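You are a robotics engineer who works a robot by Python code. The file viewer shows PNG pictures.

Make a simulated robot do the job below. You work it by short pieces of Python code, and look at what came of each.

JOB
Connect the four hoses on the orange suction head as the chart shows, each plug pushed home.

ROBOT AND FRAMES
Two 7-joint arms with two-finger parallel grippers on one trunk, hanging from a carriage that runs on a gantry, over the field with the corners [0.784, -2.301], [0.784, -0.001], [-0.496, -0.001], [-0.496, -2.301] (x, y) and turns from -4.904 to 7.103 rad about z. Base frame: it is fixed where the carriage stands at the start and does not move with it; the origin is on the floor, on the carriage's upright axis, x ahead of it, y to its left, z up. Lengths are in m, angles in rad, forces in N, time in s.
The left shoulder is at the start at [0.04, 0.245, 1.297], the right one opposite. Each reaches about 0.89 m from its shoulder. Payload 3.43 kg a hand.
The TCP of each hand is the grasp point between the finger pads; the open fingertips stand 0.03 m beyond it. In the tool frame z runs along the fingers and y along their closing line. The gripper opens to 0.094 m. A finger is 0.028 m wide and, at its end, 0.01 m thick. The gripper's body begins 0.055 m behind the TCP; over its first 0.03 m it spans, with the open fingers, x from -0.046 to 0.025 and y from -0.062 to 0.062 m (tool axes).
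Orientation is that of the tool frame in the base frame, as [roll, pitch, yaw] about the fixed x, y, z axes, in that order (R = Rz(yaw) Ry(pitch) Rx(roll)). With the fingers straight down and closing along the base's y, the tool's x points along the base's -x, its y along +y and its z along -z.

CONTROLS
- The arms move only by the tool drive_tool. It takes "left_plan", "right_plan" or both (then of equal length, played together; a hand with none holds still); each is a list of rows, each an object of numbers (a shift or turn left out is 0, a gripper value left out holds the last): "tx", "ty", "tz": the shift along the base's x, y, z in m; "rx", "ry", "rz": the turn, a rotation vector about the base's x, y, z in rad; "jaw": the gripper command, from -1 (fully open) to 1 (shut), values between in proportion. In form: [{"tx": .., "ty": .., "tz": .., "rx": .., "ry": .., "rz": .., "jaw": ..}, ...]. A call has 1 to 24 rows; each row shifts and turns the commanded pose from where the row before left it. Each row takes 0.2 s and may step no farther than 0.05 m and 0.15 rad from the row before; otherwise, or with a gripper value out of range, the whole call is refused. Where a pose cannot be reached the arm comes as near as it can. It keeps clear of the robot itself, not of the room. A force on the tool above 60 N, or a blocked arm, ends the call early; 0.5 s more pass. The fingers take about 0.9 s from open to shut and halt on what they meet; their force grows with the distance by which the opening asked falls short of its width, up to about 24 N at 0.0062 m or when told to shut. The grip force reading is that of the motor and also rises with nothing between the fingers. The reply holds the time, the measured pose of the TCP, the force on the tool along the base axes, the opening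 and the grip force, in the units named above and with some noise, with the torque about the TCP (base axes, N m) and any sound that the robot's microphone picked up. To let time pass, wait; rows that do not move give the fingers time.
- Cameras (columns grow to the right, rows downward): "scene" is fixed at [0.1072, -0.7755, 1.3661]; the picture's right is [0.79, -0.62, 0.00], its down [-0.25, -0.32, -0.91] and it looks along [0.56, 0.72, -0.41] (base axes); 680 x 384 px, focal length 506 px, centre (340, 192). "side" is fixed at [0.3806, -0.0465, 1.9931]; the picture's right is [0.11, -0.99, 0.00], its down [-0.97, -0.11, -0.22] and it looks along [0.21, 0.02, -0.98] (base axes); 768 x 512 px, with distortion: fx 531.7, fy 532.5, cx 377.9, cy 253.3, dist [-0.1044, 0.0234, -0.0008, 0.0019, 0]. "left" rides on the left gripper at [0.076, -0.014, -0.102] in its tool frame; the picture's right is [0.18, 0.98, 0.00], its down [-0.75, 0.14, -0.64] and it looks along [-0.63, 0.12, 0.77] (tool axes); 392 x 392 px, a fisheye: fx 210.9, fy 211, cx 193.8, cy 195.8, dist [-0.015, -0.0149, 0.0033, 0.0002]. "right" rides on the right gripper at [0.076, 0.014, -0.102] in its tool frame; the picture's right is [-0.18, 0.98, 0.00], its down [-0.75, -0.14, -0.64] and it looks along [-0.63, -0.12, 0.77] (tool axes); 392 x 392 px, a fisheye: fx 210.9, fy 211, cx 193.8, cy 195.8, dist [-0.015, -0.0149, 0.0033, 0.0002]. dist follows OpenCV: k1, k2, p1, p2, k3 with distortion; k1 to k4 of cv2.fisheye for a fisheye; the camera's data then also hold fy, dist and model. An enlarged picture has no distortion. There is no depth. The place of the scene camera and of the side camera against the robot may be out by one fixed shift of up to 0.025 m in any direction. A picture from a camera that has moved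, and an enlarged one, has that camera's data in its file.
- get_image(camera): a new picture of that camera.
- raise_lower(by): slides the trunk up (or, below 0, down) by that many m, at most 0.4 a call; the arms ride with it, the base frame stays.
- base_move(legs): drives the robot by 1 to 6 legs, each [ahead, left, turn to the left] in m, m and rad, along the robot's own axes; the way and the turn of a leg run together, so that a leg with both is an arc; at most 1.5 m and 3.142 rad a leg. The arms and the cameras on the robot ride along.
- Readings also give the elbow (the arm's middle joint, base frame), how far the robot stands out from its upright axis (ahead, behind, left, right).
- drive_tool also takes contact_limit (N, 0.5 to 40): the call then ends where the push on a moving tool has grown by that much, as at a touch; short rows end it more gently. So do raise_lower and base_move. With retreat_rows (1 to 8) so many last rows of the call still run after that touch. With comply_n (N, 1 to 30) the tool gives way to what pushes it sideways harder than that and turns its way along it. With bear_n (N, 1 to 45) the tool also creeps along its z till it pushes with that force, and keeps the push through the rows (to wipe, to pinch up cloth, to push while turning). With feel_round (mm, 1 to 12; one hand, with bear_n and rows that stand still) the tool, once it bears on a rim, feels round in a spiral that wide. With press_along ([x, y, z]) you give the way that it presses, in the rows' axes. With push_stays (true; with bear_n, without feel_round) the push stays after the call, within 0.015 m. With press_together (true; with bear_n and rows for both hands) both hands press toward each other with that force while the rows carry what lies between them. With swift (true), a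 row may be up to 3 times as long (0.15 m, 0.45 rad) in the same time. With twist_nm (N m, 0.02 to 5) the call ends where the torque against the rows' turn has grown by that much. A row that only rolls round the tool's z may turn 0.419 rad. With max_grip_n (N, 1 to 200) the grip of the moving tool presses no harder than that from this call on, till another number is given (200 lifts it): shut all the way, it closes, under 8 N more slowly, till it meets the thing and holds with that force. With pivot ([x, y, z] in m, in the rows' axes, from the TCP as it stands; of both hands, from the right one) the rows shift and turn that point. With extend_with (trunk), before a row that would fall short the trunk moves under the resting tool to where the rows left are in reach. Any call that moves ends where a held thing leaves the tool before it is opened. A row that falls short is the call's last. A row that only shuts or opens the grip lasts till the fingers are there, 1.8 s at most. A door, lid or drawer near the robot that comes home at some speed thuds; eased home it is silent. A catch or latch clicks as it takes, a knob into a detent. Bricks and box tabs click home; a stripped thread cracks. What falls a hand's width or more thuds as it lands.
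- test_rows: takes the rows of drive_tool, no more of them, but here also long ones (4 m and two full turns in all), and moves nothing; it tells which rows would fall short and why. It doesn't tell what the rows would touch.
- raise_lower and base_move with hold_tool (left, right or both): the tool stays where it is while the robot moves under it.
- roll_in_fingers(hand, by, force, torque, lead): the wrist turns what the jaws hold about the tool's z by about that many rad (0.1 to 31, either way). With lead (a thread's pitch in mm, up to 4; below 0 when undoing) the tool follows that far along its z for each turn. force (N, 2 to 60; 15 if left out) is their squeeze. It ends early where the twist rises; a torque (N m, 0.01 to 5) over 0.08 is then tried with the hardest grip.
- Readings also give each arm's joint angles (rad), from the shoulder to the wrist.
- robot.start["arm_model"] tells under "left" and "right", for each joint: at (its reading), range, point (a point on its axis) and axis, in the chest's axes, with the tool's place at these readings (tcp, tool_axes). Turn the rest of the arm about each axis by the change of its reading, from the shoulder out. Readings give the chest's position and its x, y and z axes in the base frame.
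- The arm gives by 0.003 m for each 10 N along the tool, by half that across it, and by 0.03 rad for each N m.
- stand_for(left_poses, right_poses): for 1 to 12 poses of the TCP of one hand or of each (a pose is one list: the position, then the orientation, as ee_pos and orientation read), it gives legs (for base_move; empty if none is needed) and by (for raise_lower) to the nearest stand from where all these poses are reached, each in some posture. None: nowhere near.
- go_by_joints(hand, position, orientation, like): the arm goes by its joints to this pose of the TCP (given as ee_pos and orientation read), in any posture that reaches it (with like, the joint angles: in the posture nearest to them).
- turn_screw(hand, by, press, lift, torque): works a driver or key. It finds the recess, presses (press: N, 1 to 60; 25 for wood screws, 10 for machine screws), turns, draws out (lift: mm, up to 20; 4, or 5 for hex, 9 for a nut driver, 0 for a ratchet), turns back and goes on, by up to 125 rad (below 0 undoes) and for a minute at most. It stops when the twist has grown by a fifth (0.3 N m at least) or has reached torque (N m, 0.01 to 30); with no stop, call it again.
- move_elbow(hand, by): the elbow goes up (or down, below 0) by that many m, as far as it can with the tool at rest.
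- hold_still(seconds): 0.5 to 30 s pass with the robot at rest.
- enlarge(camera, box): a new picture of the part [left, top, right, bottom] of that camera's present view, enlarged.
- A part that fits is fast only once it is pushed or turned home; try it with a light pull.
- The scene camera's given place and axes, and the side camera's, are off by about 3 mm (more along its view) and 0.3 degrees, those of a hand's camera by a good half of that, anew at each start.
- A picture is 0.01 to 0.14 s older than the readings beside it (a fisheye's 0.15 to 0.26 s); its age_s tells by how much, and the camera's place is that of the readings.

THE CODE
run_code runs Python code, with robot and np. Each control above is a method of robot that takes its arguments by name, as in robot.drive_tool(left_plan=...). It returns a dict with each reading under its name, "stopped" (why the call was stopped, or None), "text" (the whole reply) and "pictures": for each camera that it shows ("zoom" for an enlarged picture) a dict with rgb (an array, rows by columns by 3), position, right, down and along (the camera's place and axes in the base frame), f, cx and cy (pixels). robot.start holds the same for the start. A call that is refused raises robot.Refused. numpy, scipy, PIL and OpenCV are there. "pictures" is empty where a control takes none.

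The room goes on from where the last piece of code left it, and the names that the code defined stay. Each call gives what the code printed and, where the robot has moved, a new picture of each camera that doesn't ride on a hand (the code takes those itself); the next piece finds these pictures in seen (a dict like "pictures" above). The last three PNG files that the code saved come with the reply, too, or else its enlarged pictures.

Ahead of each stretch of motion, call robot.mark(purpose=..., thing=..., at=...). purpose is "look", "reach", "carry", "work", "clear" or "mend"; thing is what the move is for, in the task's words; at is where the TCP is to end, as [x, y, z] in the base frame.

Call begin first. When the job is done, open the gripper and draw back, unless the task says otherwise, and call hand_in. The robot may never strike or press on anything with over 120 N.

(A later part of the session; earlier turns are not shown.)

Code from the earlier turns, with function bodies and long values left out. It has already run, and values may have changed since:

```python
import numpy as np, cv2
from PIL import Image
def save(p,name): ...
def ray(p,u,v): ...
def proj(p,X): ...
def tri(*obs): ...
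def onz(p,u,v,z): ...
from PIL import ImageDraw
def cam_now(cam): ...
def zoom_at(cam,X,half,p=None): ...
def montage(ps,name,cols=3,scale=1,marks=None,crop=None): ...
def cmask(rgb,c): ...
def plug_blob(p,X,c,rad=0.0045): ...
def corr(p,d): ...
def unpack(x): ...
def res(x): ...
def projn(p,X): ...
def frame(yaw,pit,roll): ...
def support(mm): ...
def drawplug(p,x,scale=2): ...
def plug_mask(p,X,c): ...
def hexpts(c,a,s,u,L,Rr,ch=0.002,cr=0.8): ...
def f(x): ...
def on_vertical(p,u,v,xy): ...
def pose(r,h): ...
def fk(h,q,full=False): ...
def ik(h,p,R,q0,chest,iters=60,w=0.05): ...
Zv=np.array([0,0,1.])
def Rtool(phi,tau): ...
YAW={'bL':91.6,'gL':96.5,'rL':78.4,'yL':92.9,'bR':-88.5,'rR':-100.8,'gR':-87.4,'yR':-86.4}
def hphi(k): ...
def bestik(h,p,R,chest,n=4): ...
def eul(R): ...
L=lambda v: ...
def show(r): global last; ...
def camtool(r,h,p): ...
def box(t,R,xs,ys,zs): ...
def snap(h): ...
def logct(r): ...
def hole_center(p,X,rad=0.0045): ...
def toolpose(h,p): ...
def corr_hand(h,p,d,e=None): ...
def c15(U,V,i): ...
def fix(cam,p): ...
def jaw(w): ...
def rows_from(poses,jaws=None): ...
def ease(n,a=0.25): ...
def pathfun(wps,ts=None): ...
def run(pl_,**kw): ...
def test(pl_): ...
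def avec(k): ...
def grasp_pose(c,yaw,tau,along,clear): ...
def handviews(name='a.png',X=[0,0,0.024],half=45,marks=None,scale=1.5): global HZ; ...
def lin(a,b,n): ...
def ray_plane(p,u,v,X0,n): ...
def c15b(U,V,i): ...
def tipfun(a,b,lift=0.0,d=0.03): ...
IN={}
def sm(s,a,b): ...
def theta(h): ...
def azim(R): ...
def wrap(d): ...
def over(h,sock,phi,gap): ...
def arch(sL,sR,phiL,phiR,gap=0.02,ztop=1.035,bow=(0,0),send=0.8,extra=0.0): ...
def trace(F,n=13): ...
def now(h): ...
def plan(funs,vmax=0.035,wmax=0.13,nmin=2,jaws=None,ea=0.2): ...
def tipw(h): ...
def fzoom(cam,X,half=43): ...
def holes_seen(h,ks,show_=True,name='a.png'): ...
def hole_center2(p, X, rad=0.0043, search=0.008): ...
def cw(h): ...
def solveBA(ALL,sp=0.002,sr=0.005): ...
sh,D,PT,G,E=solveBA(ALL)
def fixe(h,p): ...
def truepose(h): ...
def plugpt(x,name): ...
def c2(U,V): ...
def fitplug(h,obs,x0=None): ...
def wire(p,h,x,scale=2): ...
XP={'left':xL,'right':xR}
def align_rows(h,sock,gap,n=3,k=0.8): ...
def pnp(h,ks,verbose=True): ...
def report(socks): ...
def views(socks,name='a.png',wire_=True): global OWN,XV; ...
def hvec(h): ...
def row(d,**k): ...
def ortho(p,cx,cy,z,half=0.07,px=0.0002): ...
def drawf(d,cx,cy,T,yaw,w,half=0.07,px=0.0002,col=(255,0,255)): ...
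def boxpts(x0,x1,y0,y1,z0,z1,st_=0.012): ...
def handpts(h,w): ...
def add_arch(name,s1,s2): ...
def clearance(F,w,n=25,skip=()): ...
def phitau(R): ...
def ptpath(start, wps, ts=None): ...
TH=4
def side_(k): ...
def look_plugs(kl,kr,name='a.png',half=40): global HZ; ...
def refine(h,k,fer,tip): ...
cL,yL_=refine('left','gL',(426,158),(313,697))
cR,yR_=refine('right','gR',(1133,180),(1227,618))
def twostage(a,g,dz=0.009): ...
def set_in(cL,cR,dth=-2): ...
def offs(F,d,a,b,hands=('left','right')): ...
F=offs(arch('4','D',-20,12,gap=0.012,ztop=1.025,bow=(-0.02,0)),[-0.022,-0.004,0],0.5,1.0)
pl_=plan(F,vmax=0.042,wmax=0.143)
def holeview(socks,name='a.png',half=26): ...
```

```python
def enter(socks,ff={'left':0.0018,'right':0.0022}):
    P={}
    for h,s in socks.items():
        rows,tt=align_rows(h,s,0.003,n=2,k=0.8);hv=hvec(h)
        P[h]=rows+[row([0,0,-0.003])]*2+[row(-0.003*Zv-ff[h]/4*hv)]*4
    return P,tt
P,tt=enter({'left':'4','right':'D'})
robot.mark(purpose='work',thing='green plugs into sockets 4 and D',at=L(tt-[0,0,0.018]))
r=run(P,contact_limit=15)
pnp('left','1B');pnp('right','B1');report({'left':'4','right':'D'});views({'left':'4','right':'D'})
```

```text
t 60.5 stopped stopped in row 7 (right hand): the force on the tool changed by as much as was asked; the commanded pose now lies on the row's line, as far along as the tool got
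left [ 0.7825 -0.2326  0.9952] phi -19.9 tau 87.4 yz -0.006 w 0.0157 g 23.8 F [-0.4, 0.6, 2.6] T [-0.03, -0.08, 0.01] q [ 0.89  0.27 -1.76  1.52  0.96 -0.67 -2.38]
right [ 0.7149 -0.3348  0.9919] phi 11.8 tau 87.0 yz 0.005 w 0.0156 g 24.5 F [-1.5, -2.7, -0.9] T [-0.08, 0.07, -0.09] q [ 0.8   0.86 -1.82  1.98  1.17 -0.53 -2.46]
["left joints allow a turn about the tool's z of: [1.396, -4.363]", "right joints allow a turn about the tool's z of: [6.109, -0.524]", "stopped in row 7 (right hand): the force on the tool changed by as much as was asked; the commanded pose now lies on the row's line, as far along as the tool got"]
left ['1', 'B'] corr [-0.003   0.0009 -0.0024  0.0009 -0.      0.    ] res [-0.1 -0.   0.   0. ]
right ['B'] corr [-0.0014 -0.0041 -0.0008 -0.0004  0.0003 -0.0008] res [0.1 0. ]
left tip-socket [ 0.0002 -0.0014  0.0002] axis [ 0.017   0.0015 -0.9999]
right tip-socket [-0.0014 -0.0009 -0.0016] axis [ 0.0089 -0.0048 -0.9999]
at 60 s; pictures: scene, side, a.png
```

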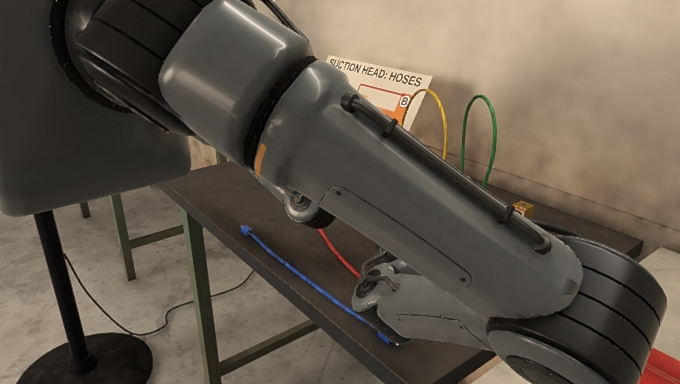

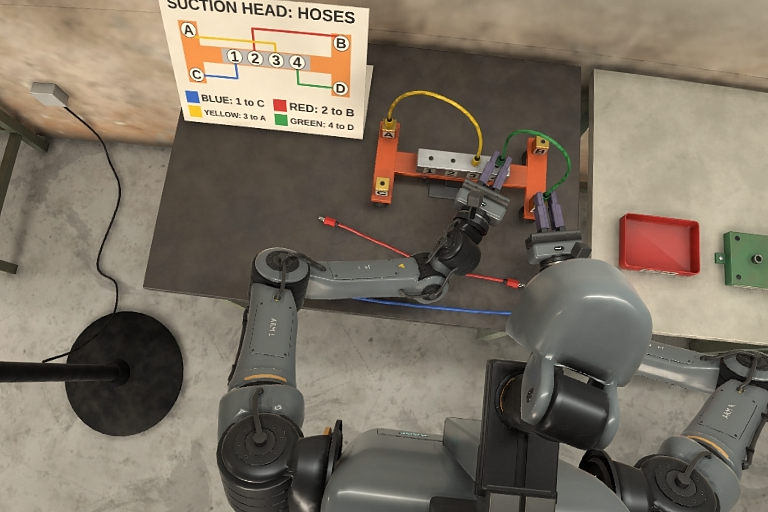

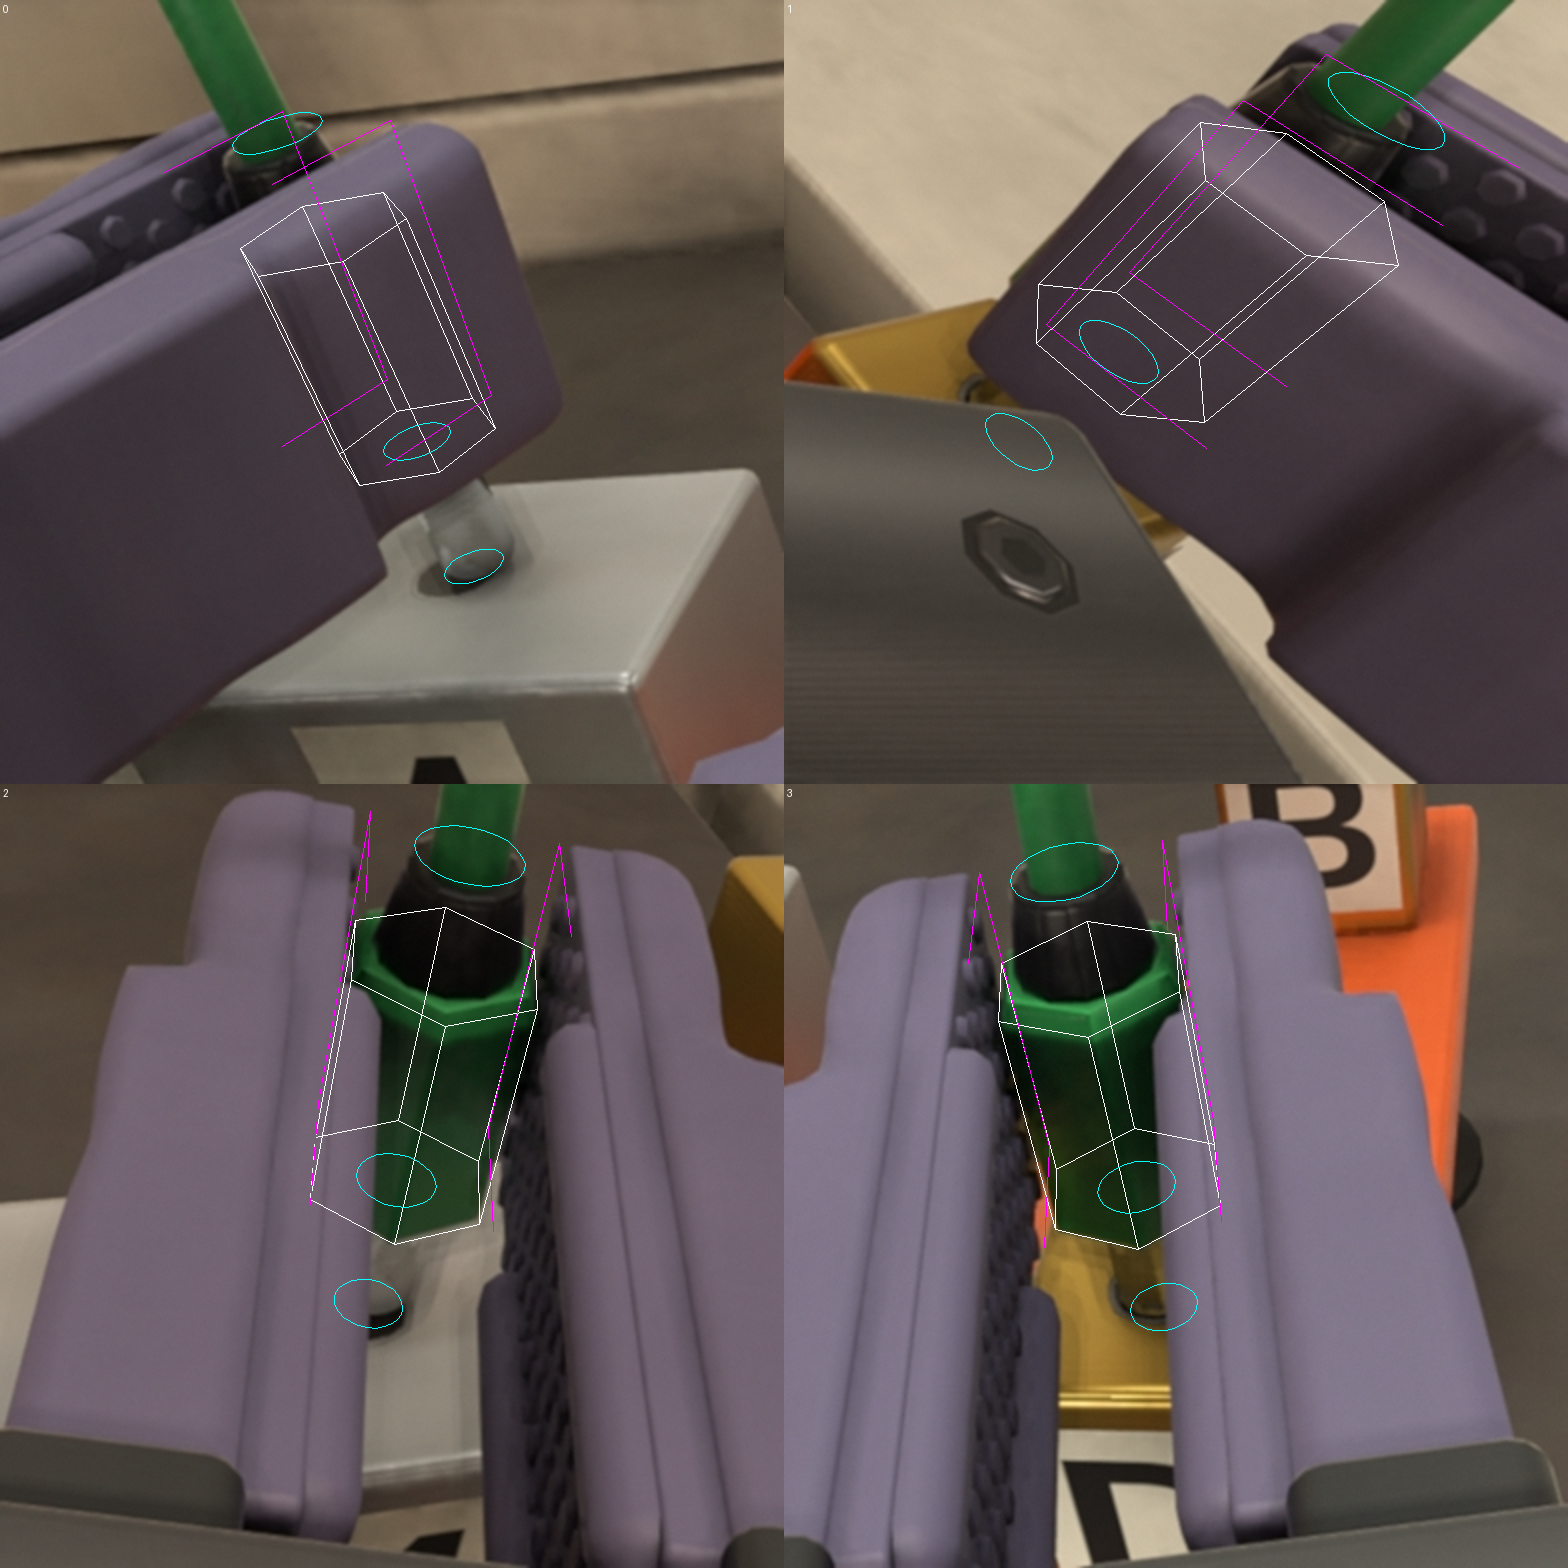

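```python
rl=[row([-0.0005,0.0007,0.002]),row([-0.0005,0.0008,-0.0005])]+[row([0,0,-0.002])]*5
rr_=[row([-0.0002,-0.0005,0]),row([-0.0002,-0.0004,0])]+[row([0,0,-0.0015])]*5
r=run({'left':rl,'right':rr_},contact_limit=7)
pnp('left','1B');pnp('right','B1');report({'left':'4','right':'D'});holeview({'left':'4','right':'D'})
montage([zoom_at('right',PT['4']+[0,0,0.004],18)],'b.png',scale=2)
```

```text
t 62.3 stopped stopped in row 7 (left hand): the force on the tool changed by as much as was asked; the commanded pose now lies on the row's line, as far along as the tool got
left [ 0.7807 -0.2307  0.9937] phi -19.7 tau 86.7 yz -0.001 w 0.0157 g 24.1 F [0.6, 0.6, -1.0] T [0.05, 0.06, 0.0] q [ 0.89  0.28 -1.75  1.53  0.95 -0.68 -2.37]
right [ 0.7153 -0.3357  0.9879] phi 11.8 tau 86.8 yz 0.003 w 0.0156 g 23.5 F [0.3, -0.1, -3.3] T [0.0, 0.1, 0.02] q [ 0.79  0.86 -1.81  1.97  1.16 -0.52 -2.45]
["left joints allow a turn about the tool's z of: [1.396, -4.363]", "right joints allow a turn about the tool's z of: [5.585, -0.524]", "stopped in row 7 (left hand): the force on the tool changed by as much as was asked; the commanded pose now lies on the row's line, as far along as the tool got"]
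left ['1', 'B'] corr [-0.0026 -0.0001 -0.0046 -0.0003  0.0006 -0.0002] res [ 0.1  0.  -0.   0. ]
right ['B'] corr [-0.0015 -0.0032 -0.0007  0.0004 -0.0001  0.0008] res [-0.1 -0. ]
left tip-socket [-0.002   0.0006 -0.0024] axis [ 0.0047  0.001  -1.    ]
right tip-socket [-0.0018 -0.0011 -0.0062] axis [ 0.0065 -0.0004 -1.    ]
at 62 s; pictures: scene, side, a.png, b.png
```

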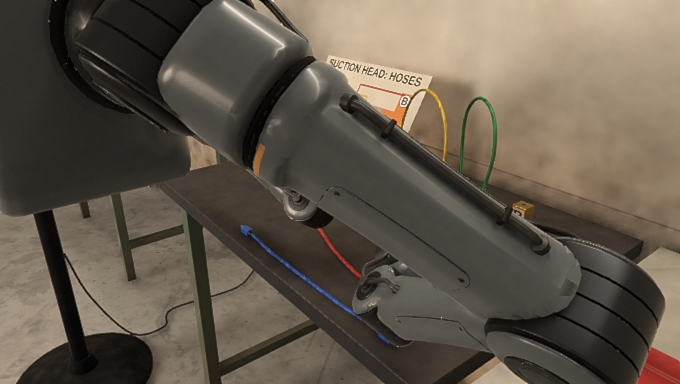

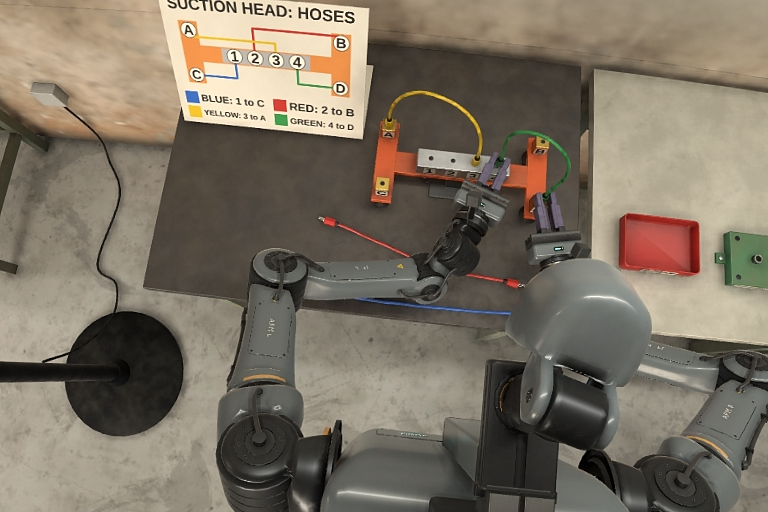

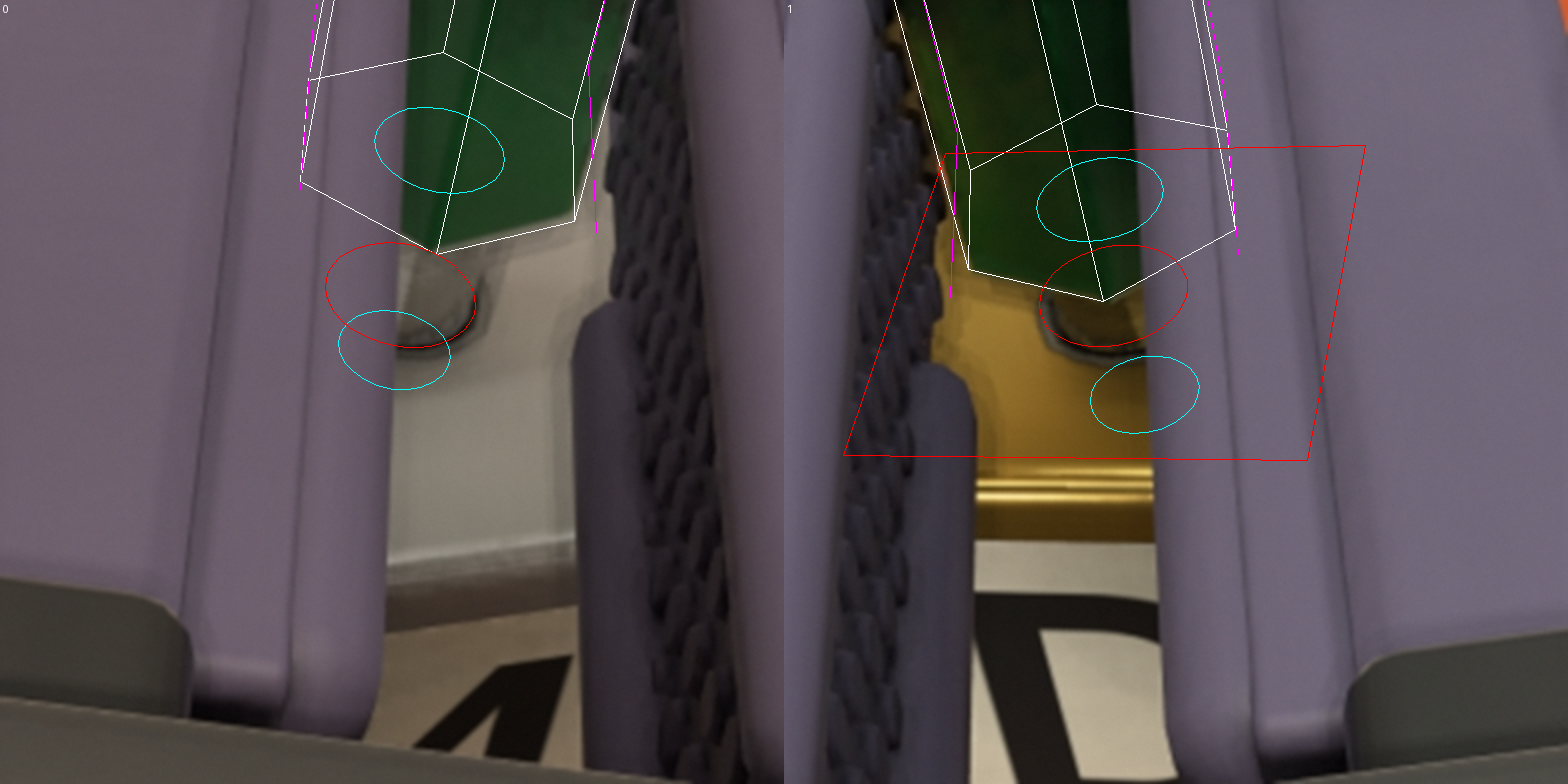

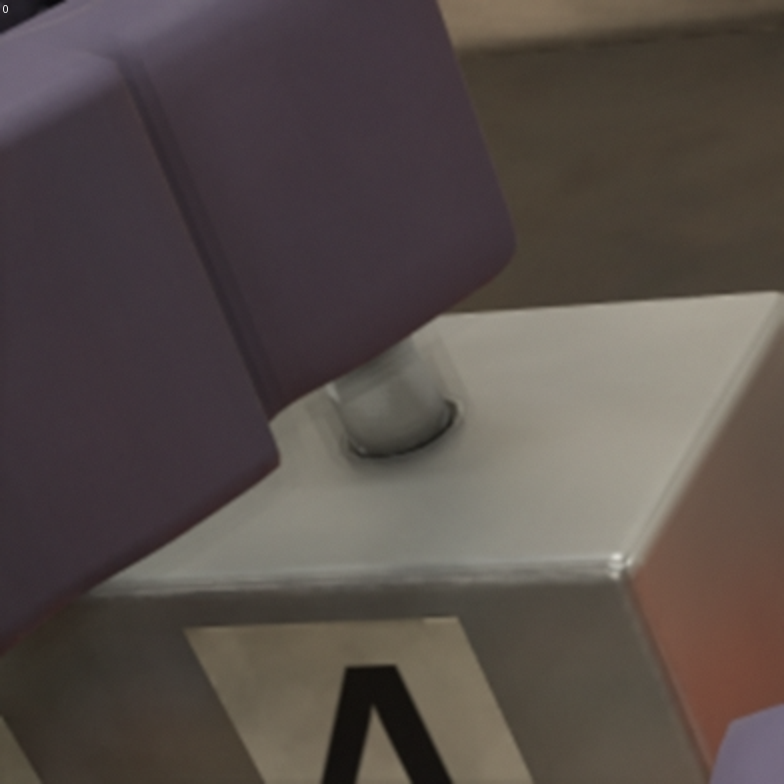

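```python
hl,hr=hvec('left'),hvec('right')
r=run({'left':[row(-0.003*Zv-0.00045*hl)]*4,'right':[row(-0.00275*Zv-0.0006*hr)]*4},contact_limit=22)
pnp('left','1B');pnp('right','B1');report({'left':'4','right':'D'})
montage([zoom_at('right',PT['4']+[0,0,0.004],18)],'b.png',scale=1)
```

```text
t 63.5 stopped None
left [ 0.7804 -0.2298  0.9856] phi -19.9 tau 87.4 yz 0.004 w 0.0157 g 23.8 F [-3.4, 1.8, 12.3] T [-0.04, -0.13, 0.01] q [ 0.87  0.27 -1.76  1.51  0.97 -0.65 -2.37]
right [ 0.7149 -0.3362  0.9831] phi 11.8 tau 88.1 yz -0.001 w 0.0156 g 24.7 F [-3.0, -0.6, 11.2] T [0.03, -0.19, -0.02] q [ 0.78  0.84 -1.81  1.95  1.18 -0.49 -2.45]
["left joints allow a turn about the tool's z of: [1.396, -4.363]", "right joints allow a turn about the tool's z of: [6.109, -0.524]"]
left ['1', 'B'] corr [-0.0008  0.0009 -0.0028 -0.0035 -0.0025  0.0056] res [ 0.   0.2 -0.1 -0.3]
right ['B'] corr [-0.0018 -0.0032 -0.0013 -0.0001  0.0008  0.0001] res [0. 0.]
left tip-socket [-0.0004  0.0008 -0.0086] axis [ 0.0173 -0.0118 -0.9998]
right tip-socket [-0.0016 -0.001  -0.0094] axis [ 0.0233  0.006  -0.9997]
at 64 s; pictures: scene, side, b.png
```

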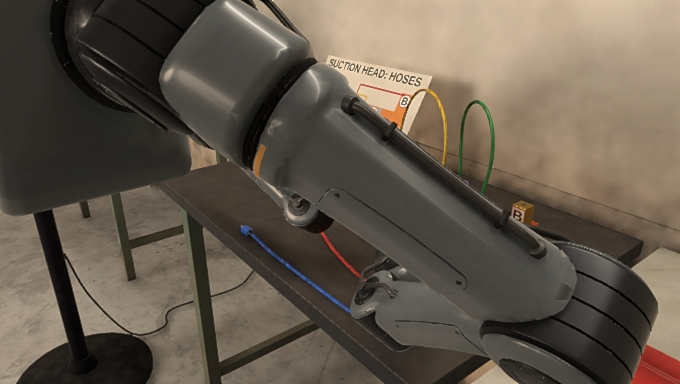

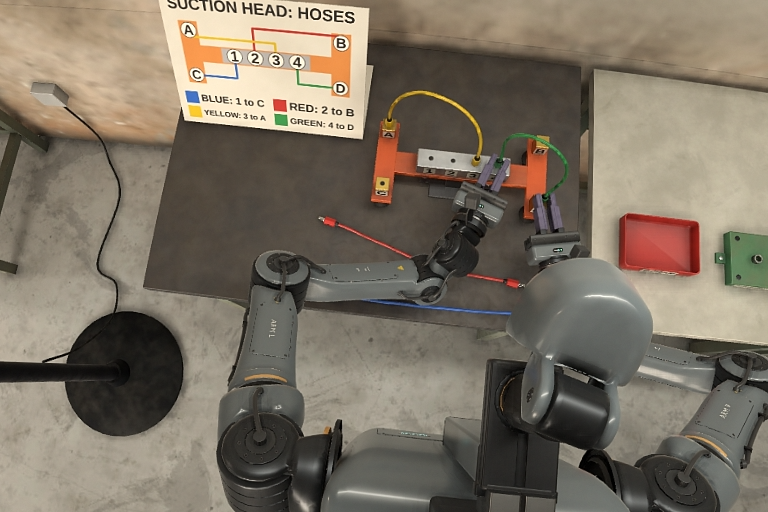

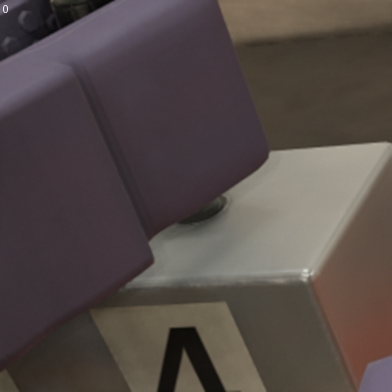

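```python
def lat(h,k=0.0003):
    f=np.array(last[h+'_ft_force'],float);f[2]=0;return f*k
def home(h,ff=0.0005,lim=13,n=6):
    hv=hvec(h);l=lat(h)
    return run({h:[row(-0.0025*Zv-ff*hv+(l/2 if i<2 else 0)) for i in range(n)]},contact_limit=lim)
r=home('left')
r=home('right',lim=14)
pnp('left','1B');pnp('right','B1');report({'left':'4','right':'D'})
holeview({'left':'4','right':'D'})
```

```text
t 65.4 stopped stopped in row 6 (left hand): the force on the tool changed by as much as was asked; the commanded pose now lies on the row's line, as far along as the tool got
left [ 0.7814 -0.2293  0.978 ] phi -20.0 tau 88.6 yz 0.008 w 0.0157 g 23.9 F [2.3, -3.1, -2.5] T [0.03, 0.06, -0.05] q [ 0.86  0.26 -1.76  1.48  0.99 -0.62 -2.36]
right [ 0.7149 -0.3361  0.9831] phi 11.9 tau 87.9 yz -0.000 w 0.0156 g 24.1 F [1.2, -0.5, -0.3] T [-0.03, -0.06, -0.02] q [ 0.78  0.84 -1.81  1.95  1.18 -0.49 -2.45]
["left joints allow a turn about the tool's z of: [1.222, -4.538]", 'heard: snap', "stopped in row 6 (left hand): the force on the tool changed by as much as was asked; the commanded pose now lies on the row's line, as far along as the tool got"]
t 66.9 stopped stopped in row 5 (right hand): the force on the tool changed by as much as was asked; the commanded pose now lies on the row's line, as far along as the tool got
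left [ 0.7814 -0.2292  0.9779] phi -20.1 tau 88.8 yz 0.009 w 0.0157 g 24.2 F [0.7, -2.6, -0.7] T [0.01, 0.06, -0.03] q [ 0.86  0.26 -1.76  1.48  0.99 -0.61 -2.36]
right [ 0.7147 -0.3347  0.9809] phi 11.6 tau 88.0 yz -0.001 w 0.0156 g 24.2 F [5.3, -1.0, -7.1] T [-0.07, 0.04, -0.11] q [ 0.76  0.84 -1.81  1.94  1.18 -0.49 -2.45]
["right joints allow a turn about the tool's z of: [5.585, -0.524]", "stopped in row 5 (right hand): the force on the tool changed by as much as was asked; the commanded pose now lies on the row's line, as far along as the tool got"]
left ['1', 'B'] corr [-0.0021  0.0001 -0.0031 -0.0008  0.0004 -0.0006] res [ 0.   0.1  0.1 -0. ]
right ['B'] corr [-0.0015 -0.0033 -0.0008  0.0001 -0.0006 -0.0001] res [ 0. -0.]
left tip-socket [-0.0007  0.0002 -0.0153] axis [ 0.0338 -0.0213 -0.9992]
right tip-socket [-0.0014 -0.0009 -0.0126] axis [ 0.0268  0.0062 -0.9996]
at 67 s; pictures: scene, side, a.png
```

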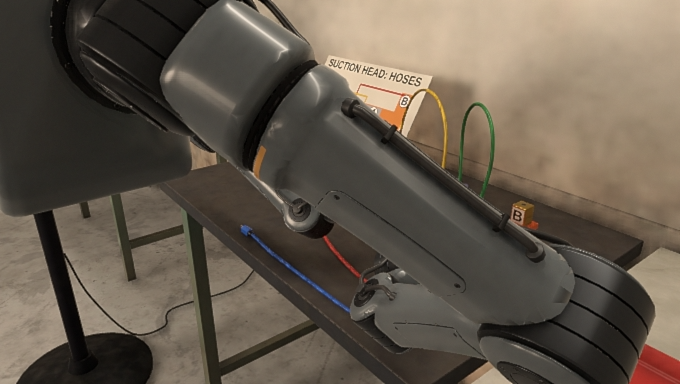

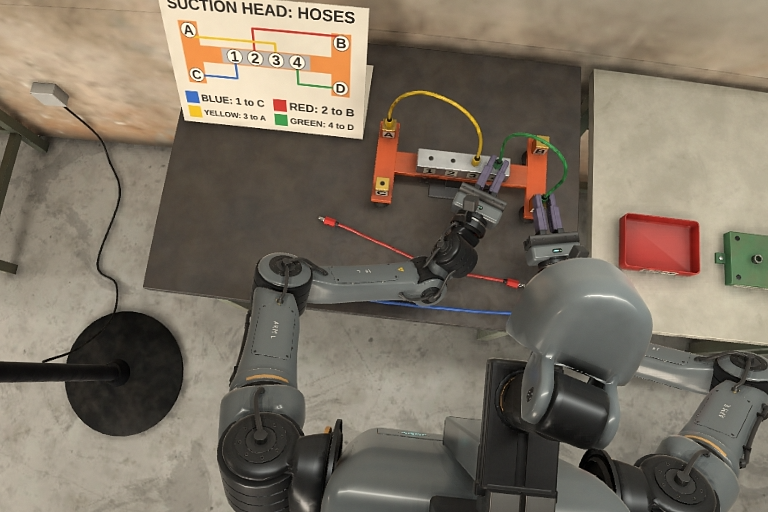

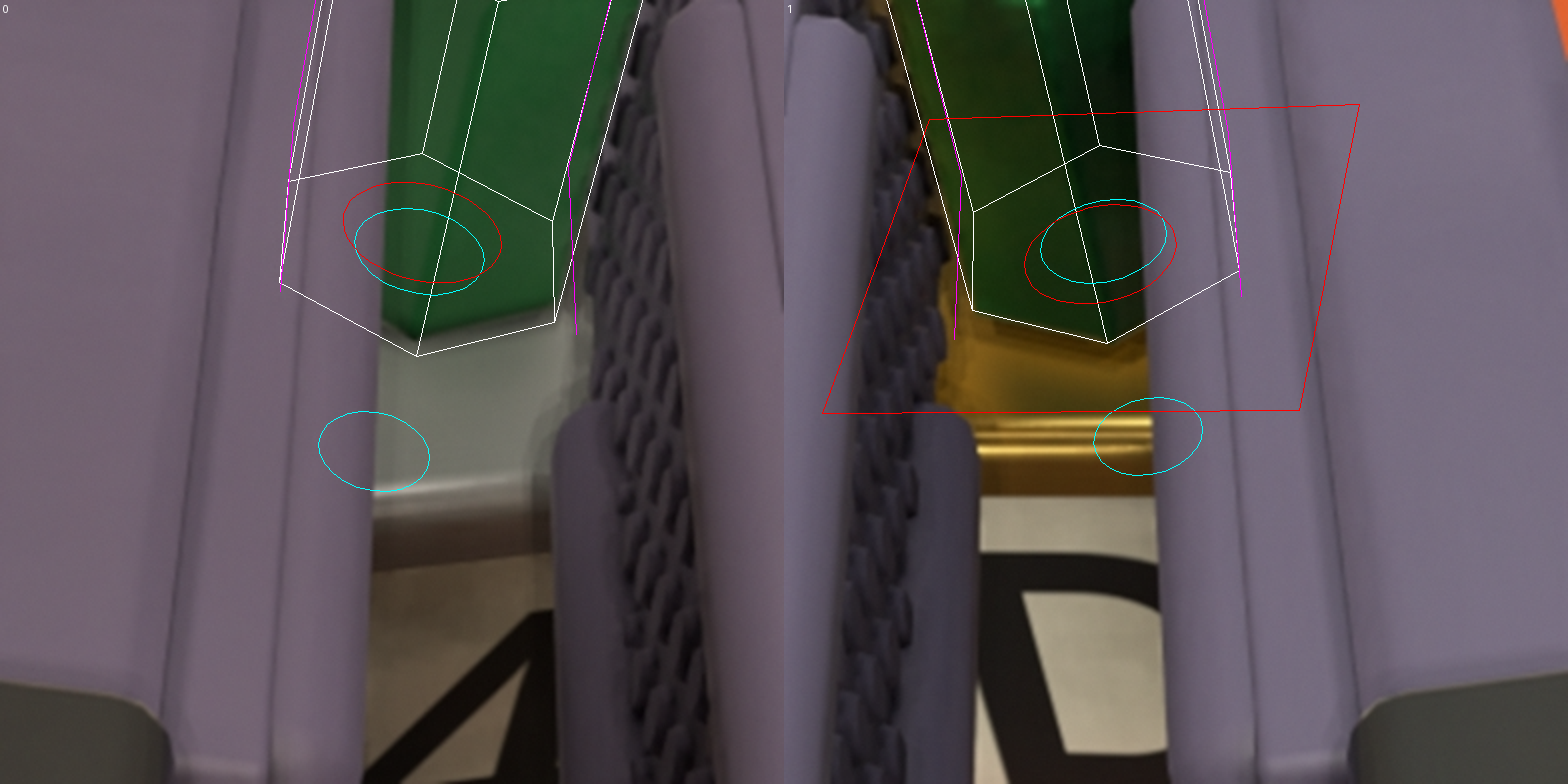

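```python
r=home('right',ff=0.001,lim=32,n=8)
pnp('right','B1');report({'right':'D'})
```

```text
t 68.8 stopped None
left [ 0.7814 -0.2292  0.978 ] phi -20.1 tau 88.6 yz 0.010 w 0.0157 g 23.5 F [-3.1, -3.0, 0.4] T [-0.05, 0.14, -0.07] q [ 0.86  0.26 -1.76  1.48  0.99 -0.61 -2.36]
right [ 0.7143 -0.3365  0.9759] phi 12.0 tau 90.2 yz -0.006 w 0.0158 g 24.2 F [4.3, 3.6, 29.4] T [0.03, -0.58, 0.08] q [ 0.74  0.83 -1.81  1.9   1.21 -0.43 -2.44]
["right joints allow a turn about the tool's z of: [5.585, -0.524]", 'heard: snap']
right ['B'] corr [-0.0012 -0.0044 -0.0002 -0.0003 -0.0007 -0.0011] res [ 0.1 -0. ]
right tip-socket [-0.0005 -0.0011 -0.0163] axis [ 0.0615  0.0191 -0.9979]
at 69 s; pictures: scene, side, 636_zoom.png, 637_zoom.png
```

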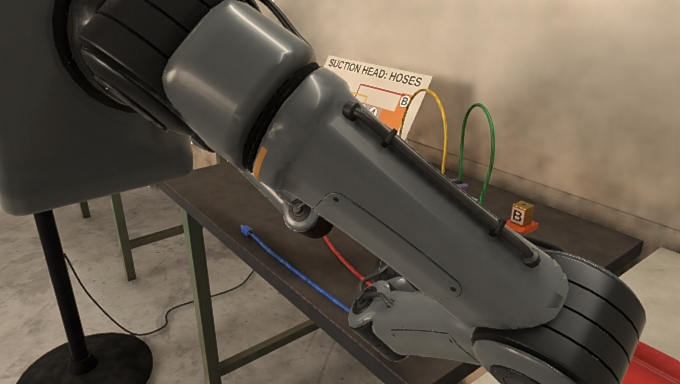

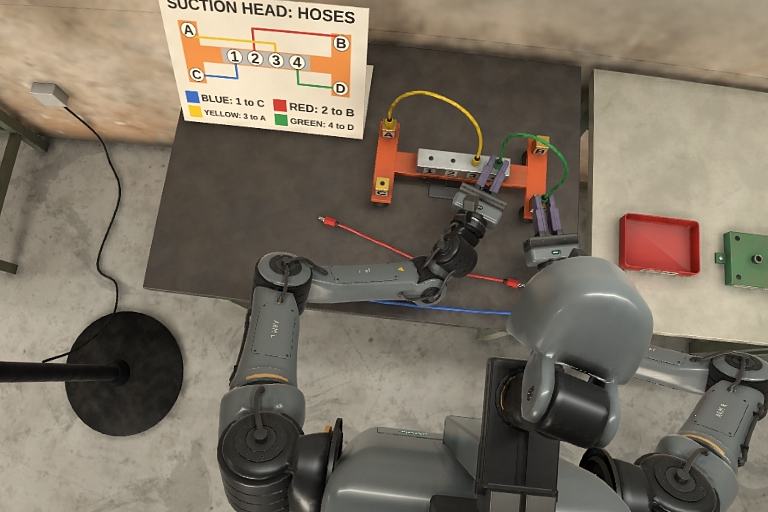

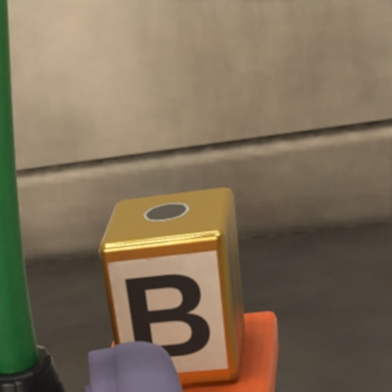

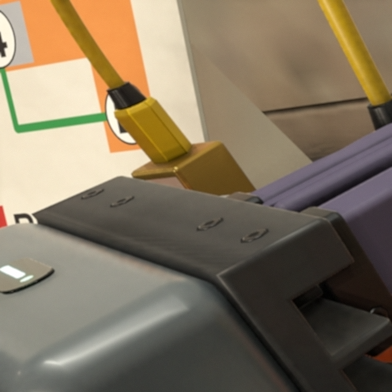

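```python
robot.mark(purpose='work',thing='light pull on both green plugs',at=L(truepose('right')[0]))
dr=0.0155*Zv+0.008*hr+lat('right');dl=0.003*Zv+0.0008*hl+np.array([0,-0.0008,0])
r=run({'left':[row(dl/4)]*4,'right':[row(dr/4)]*4})
pnp('left','1B');pnp('right','B');report({'left':'4','right':'D'})
zl=fzoom('side',PT['rL']);zr=fzoom('side',PT['rR'])
M=Image.new('RGB',(1400,700));M.paste(ortho(zl,0.67,0.10,0.8577),(0,0));M.paste(ortho(zr,0.585,-0.305,0.8577),(700,0));M.save('a.png')
```

```text
t 69.8 stopped None
left [ 0.7815 -0.2295  0.9781] phi -19.8 tau 88.3 yz 0.006 w 0.0157 g 24.1 F [1.4, 1.0, -5.6] T [0.12, 0.13, 0.03] q [ 0.86  0.26 -1.76  1.48  0.98 -0.62 -2.36]
right [ 0.7155 -0.3358  0.9772] phi 11.7 tau 88.1 yz -0.000 w 0.0156 g 23.7 F [-2.6, -4.0, 0.8] T [-0.05, -0.05, -0.12] q [ 0.75  0.84 -1.8   1.93  1.18 -0.48 -2.45]
["left joints allow a turn about the tool's z of: [1.222, -4.538]", "right joints allow a turn about the tool's z of: [6.109, -0.524]"]
left ['1', 'B'] corr [-0.0027  0.0001 -0.0043 -0.0006  0.0007  0.0006] res [ 0.   0.1 -0.  -0. ]
right ['B'] corr [-0.001  -0.004   0.0005  0.0003 -0.0008  0.0004] res [-0. -0.]
left tip-socket [-0.0007  0.0001 -0.0153] axis [ 0.0287 -0.017  -0.9994]
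right tip-socket [-0.0014 -0.0014 -0.0154] axis [ 0.0235  0.0046 -0.9997]
at 70 s; pictures: scene, side, a.png
```

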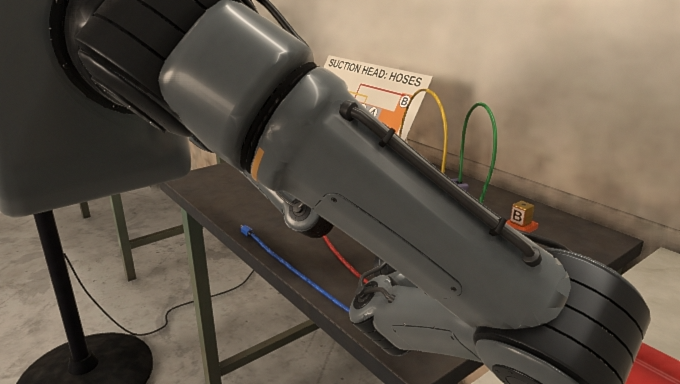

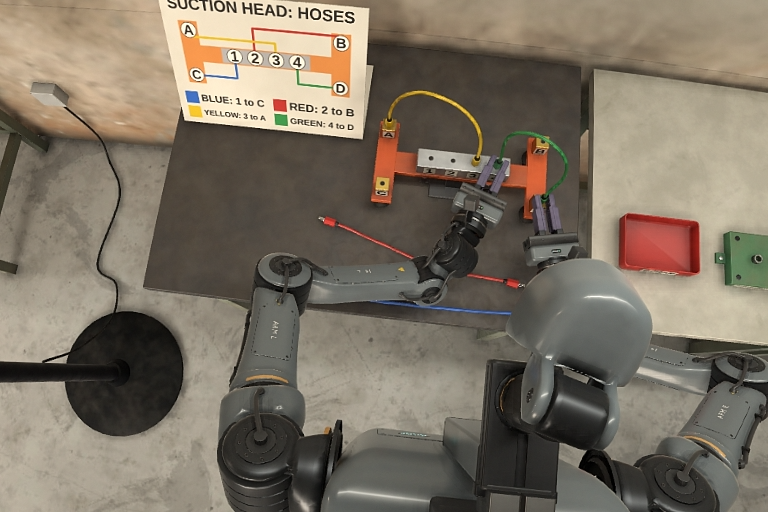

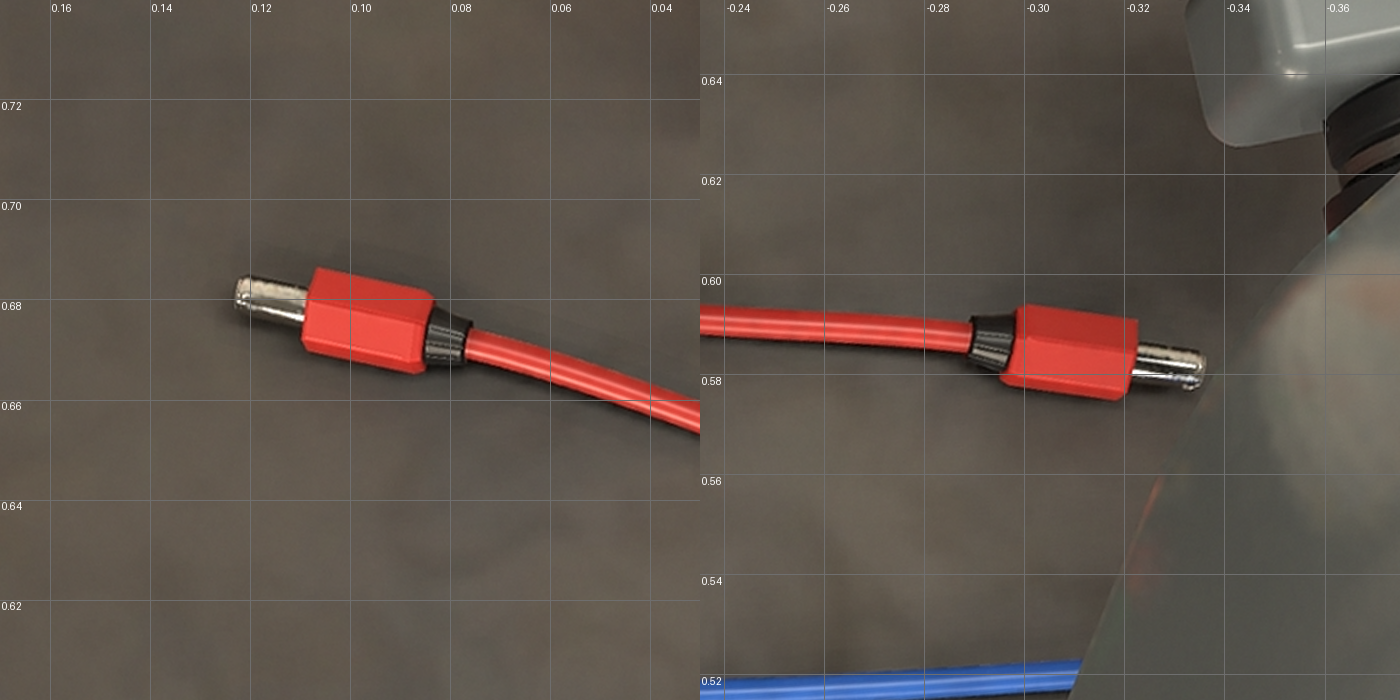

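```python
r=run({'left':[{'jaw':jaw(0.028)},{}],'right':[row(0.0018*Zv+np.array([0,-0.0004,0]))]*2})
pnp('right','B');report({'right':'D'})
PT['rL']=np.array([0.6757,0.0958,0.8577]);YAW['rL']=77.6;PT['rR']=np.array([0.5838,-0.3088,0.8577]);YAW['rR']=-97.6
add_arch('green','4','D')
hl_=grasp_pose(PT['rL'],YAW['rL'],-TH,-0.0055,0.022);hr_=grasp_pose(PT['rR'],YAW['rR'],-TH,-0.0055,0.022)
def toRed():
    a,b=now('left'),now('right')
    return {'left':ptpath(a,[(a[0]-0.04*a[1][:,2]+[0,0,0.006],-22,86),([0.69,-0.10,1.0],-52,55),([0.672,0.06,0.965],-94,8),(hl_[0],hphi('rL'),-TH)],[0,0.12,0.42,0.82,1]),
   'right':ptpath(b,[(b[0]-0.035*b[1][:,2]+[0,0,0.005],13,85),([0.625,-0.335,0.985],40,52),([0.588,-0.308,0.945],74,8),(hr_[0],hphi('rR'),-TH)],[0,0.12,0.42,0.82,1])}
F=toRed();clearance(F,0.03,n=41);test(plan(F,vmax=0.042,wmax=0.143))
```

```text
t 71.2 stopped None
left [ 0.7809 -0.2294  0.9784] phi -19.8 tau 88.1 yz 0.007 w 0.0276 g 0.1 F [-0.2, 0.2, 0.6] T [0.0, 0.0, -0.01] q [ 0.86  0.26 -1.76  1.48  0.98 -0.63 -2.36]
right [ 0.7156 -0.3361  0.9781] phi 11.8 tau 87.2 yz -0.001 w 0.0156 g 24.1 F [0.1, -1.2, -10.3] T [-0.1, 0.22, 0.0] q [ 0.76  0.85 -1.79  1.94  1.16 -0.5  -2.44]
["left joints allow a turn about the tool's z of: [1.222, -4.538]", "right joints allow a turn about the tool's z of: [6.109, -0.524]"]
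right [] corr [-0.001  -0.004   0.0005  0.      0.      0.    ] res []
right tip-socket [-0.0012 -0.0011 -0.0137] axis [ 0.0113  0.0033 -0.9999]
{'l:man': (0.003, 0.0), 'l:C': (0.02, 0.6), 'l:table': (0.022, 1.0), 'l:yellow': (0.009, 0.0), 'l:green': (0.01, 0.0), 'r:D': (0.003, 0.0), 'r:table': (0.022, 1.0), 'r:green': (0.009, 0.0)}
20 every row is in reach
at 71 s; pictures: scene, side, 658_zoom.png
```

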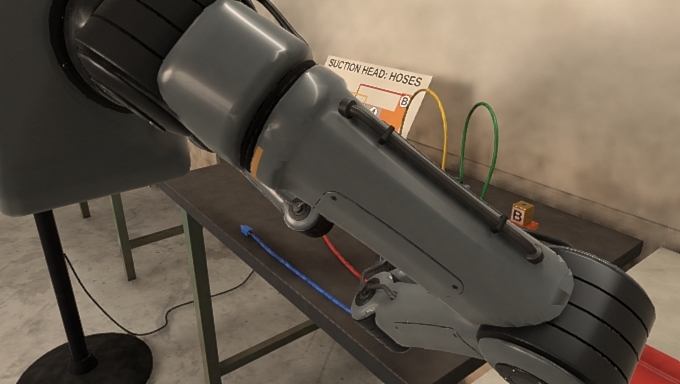

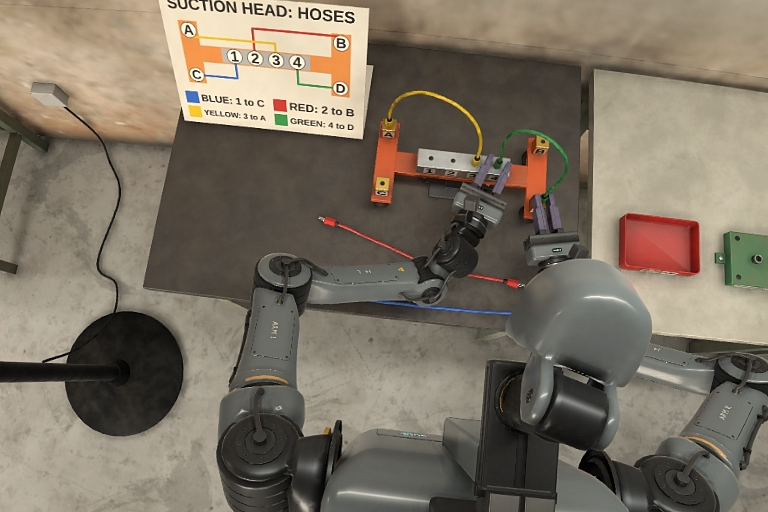

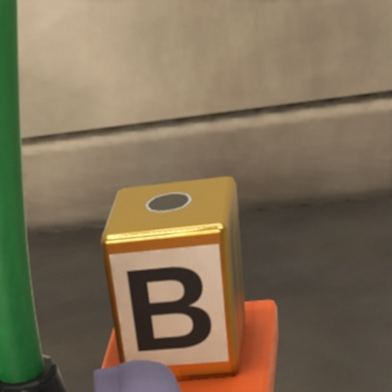

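```python
robot.mark(purpose='clear',thing='green hose',at=L(now('right')[0]-0.035*hr))
r=run({'right':[row(-0.003*Zv,jaw=jaw(0.030)),{'jaw':jaw(0.030)}]})
montage([zoom_at('left',PT['4']+[0,0,0.01],36),zoom_at('right',PT['D']+[0,0,0.01],36)],'a.png',scale=2)
```

```text
t 72.3 stopped None
left [ 0.7816 -0.2295  0.9782] phi -19.8 tau 88.1 yz 0.006 w 0.0276 g 0.0 F [-0.5, 0.1, -0.2] T [0.02, 0.0, -0.03] q [ 0.86  0.26 -1.76  1.48  0.98 -0.63 -2.36]
right [ 0.7173 -0.3354  0.9787] phi 11.8 tau 87.9 yz -0.000 w 0.0311 g 0.0 F [-1.1, 0.4, 0.2] T [-0.03, -0.01, 0.04] q [ 0.75  0.84 -1.79  1.93  1.17 -0.48 -2.44]
["right joints allow a turn about the tool's z of: [6.109, -0.524]"]
at 72 s; pictures: scene, side, a.png
```

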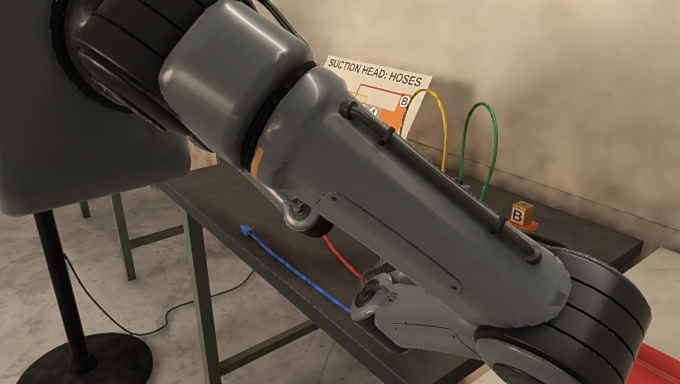

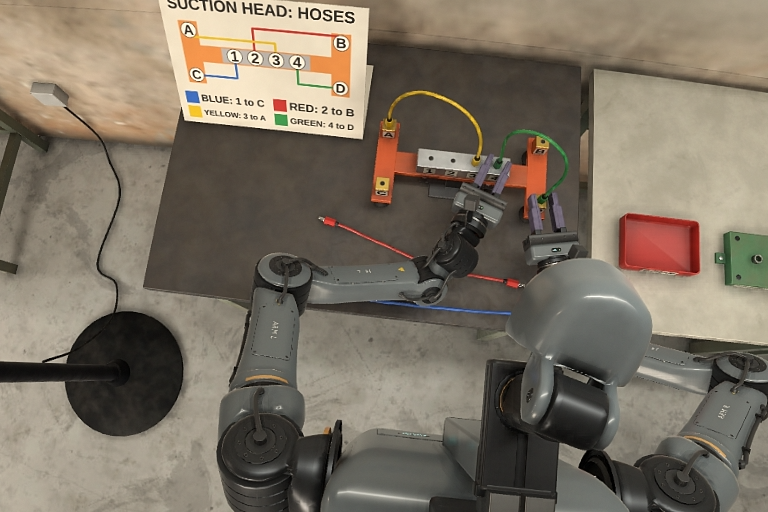

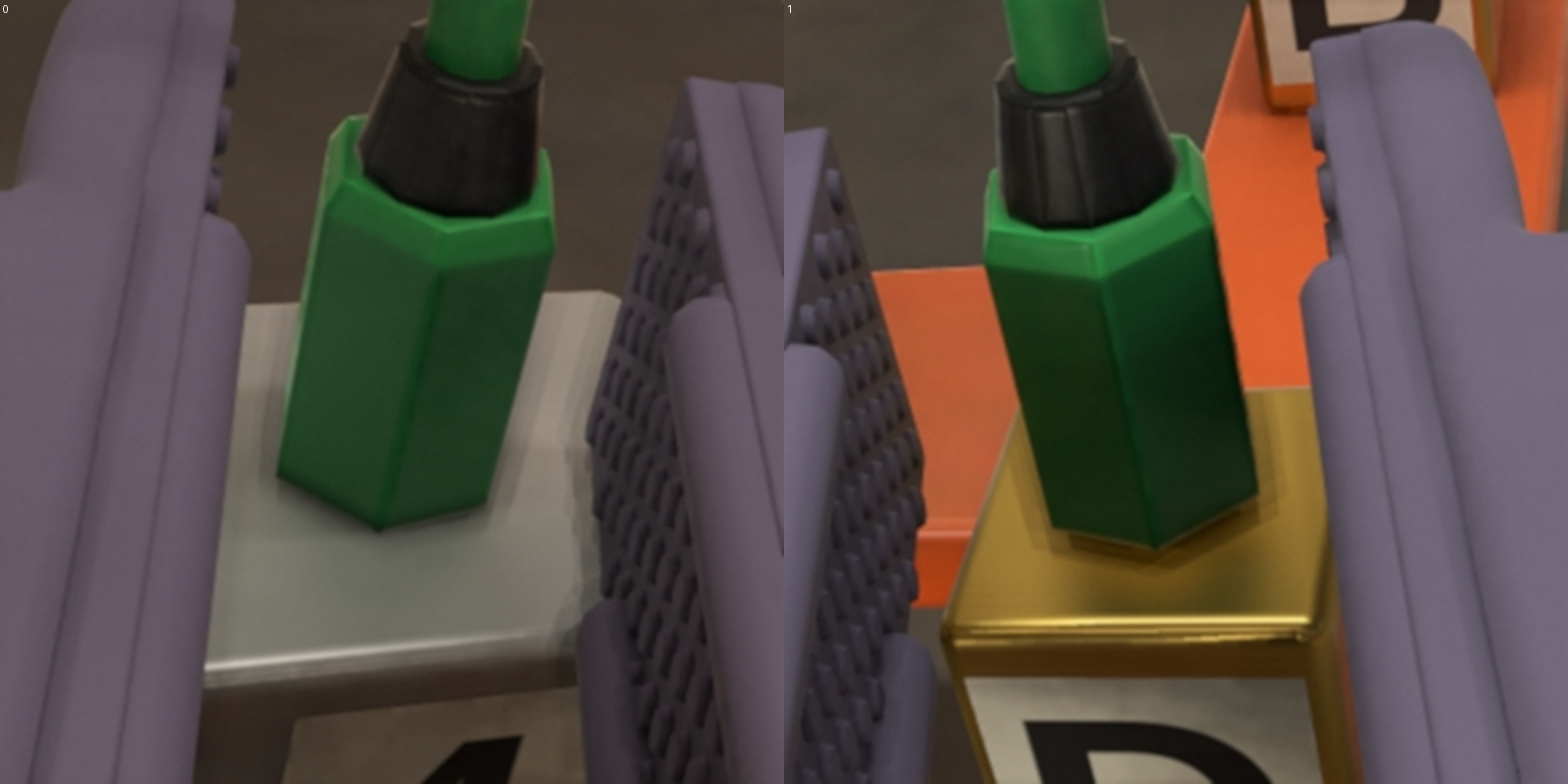

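```python
F=toRed();pl_=plan(F,vmax=0.042,wmax=0.143,jaws={h:(lambda s:jaw(0.034) if s>0.3 else None) for h in F})
robot.mark(purpose='reach',thing='red hose plugs',at=L(hl_[0]))
r=run(pl_)
look_plugs('rL','rR')
```

```text
t 76.7 stopped None
left [0.6729 0.0872 0.9041] phi -102.5 tau -3.7 yz 0.003 w 0.0335 g 0.1 F [-0.9, 1.1, 0.1] T [0.05, 0.01, 0.0] q [ 1.63  0.69 -2.08  1.74 -1.15 -0.07 -2.33]
right [ 0.5843 -0.3032  0.9007] phi 82.4 tau -4.1 yz -0.006 w 0.0336 g 0.0 F [0.2, 0.0, 0.0] T [0.01, 0.01, 0.0] q [ 1.55  0.48 -1.99  1.95 -1.25 -0.16 -1.56]
["left joints allow a turn about the tool's z of: [0.873, -5.411]", "right joints allow a turn about the tool's z of: [4.538, -1.571]"]
at 77 s; pictures: scene, side, a.png
```

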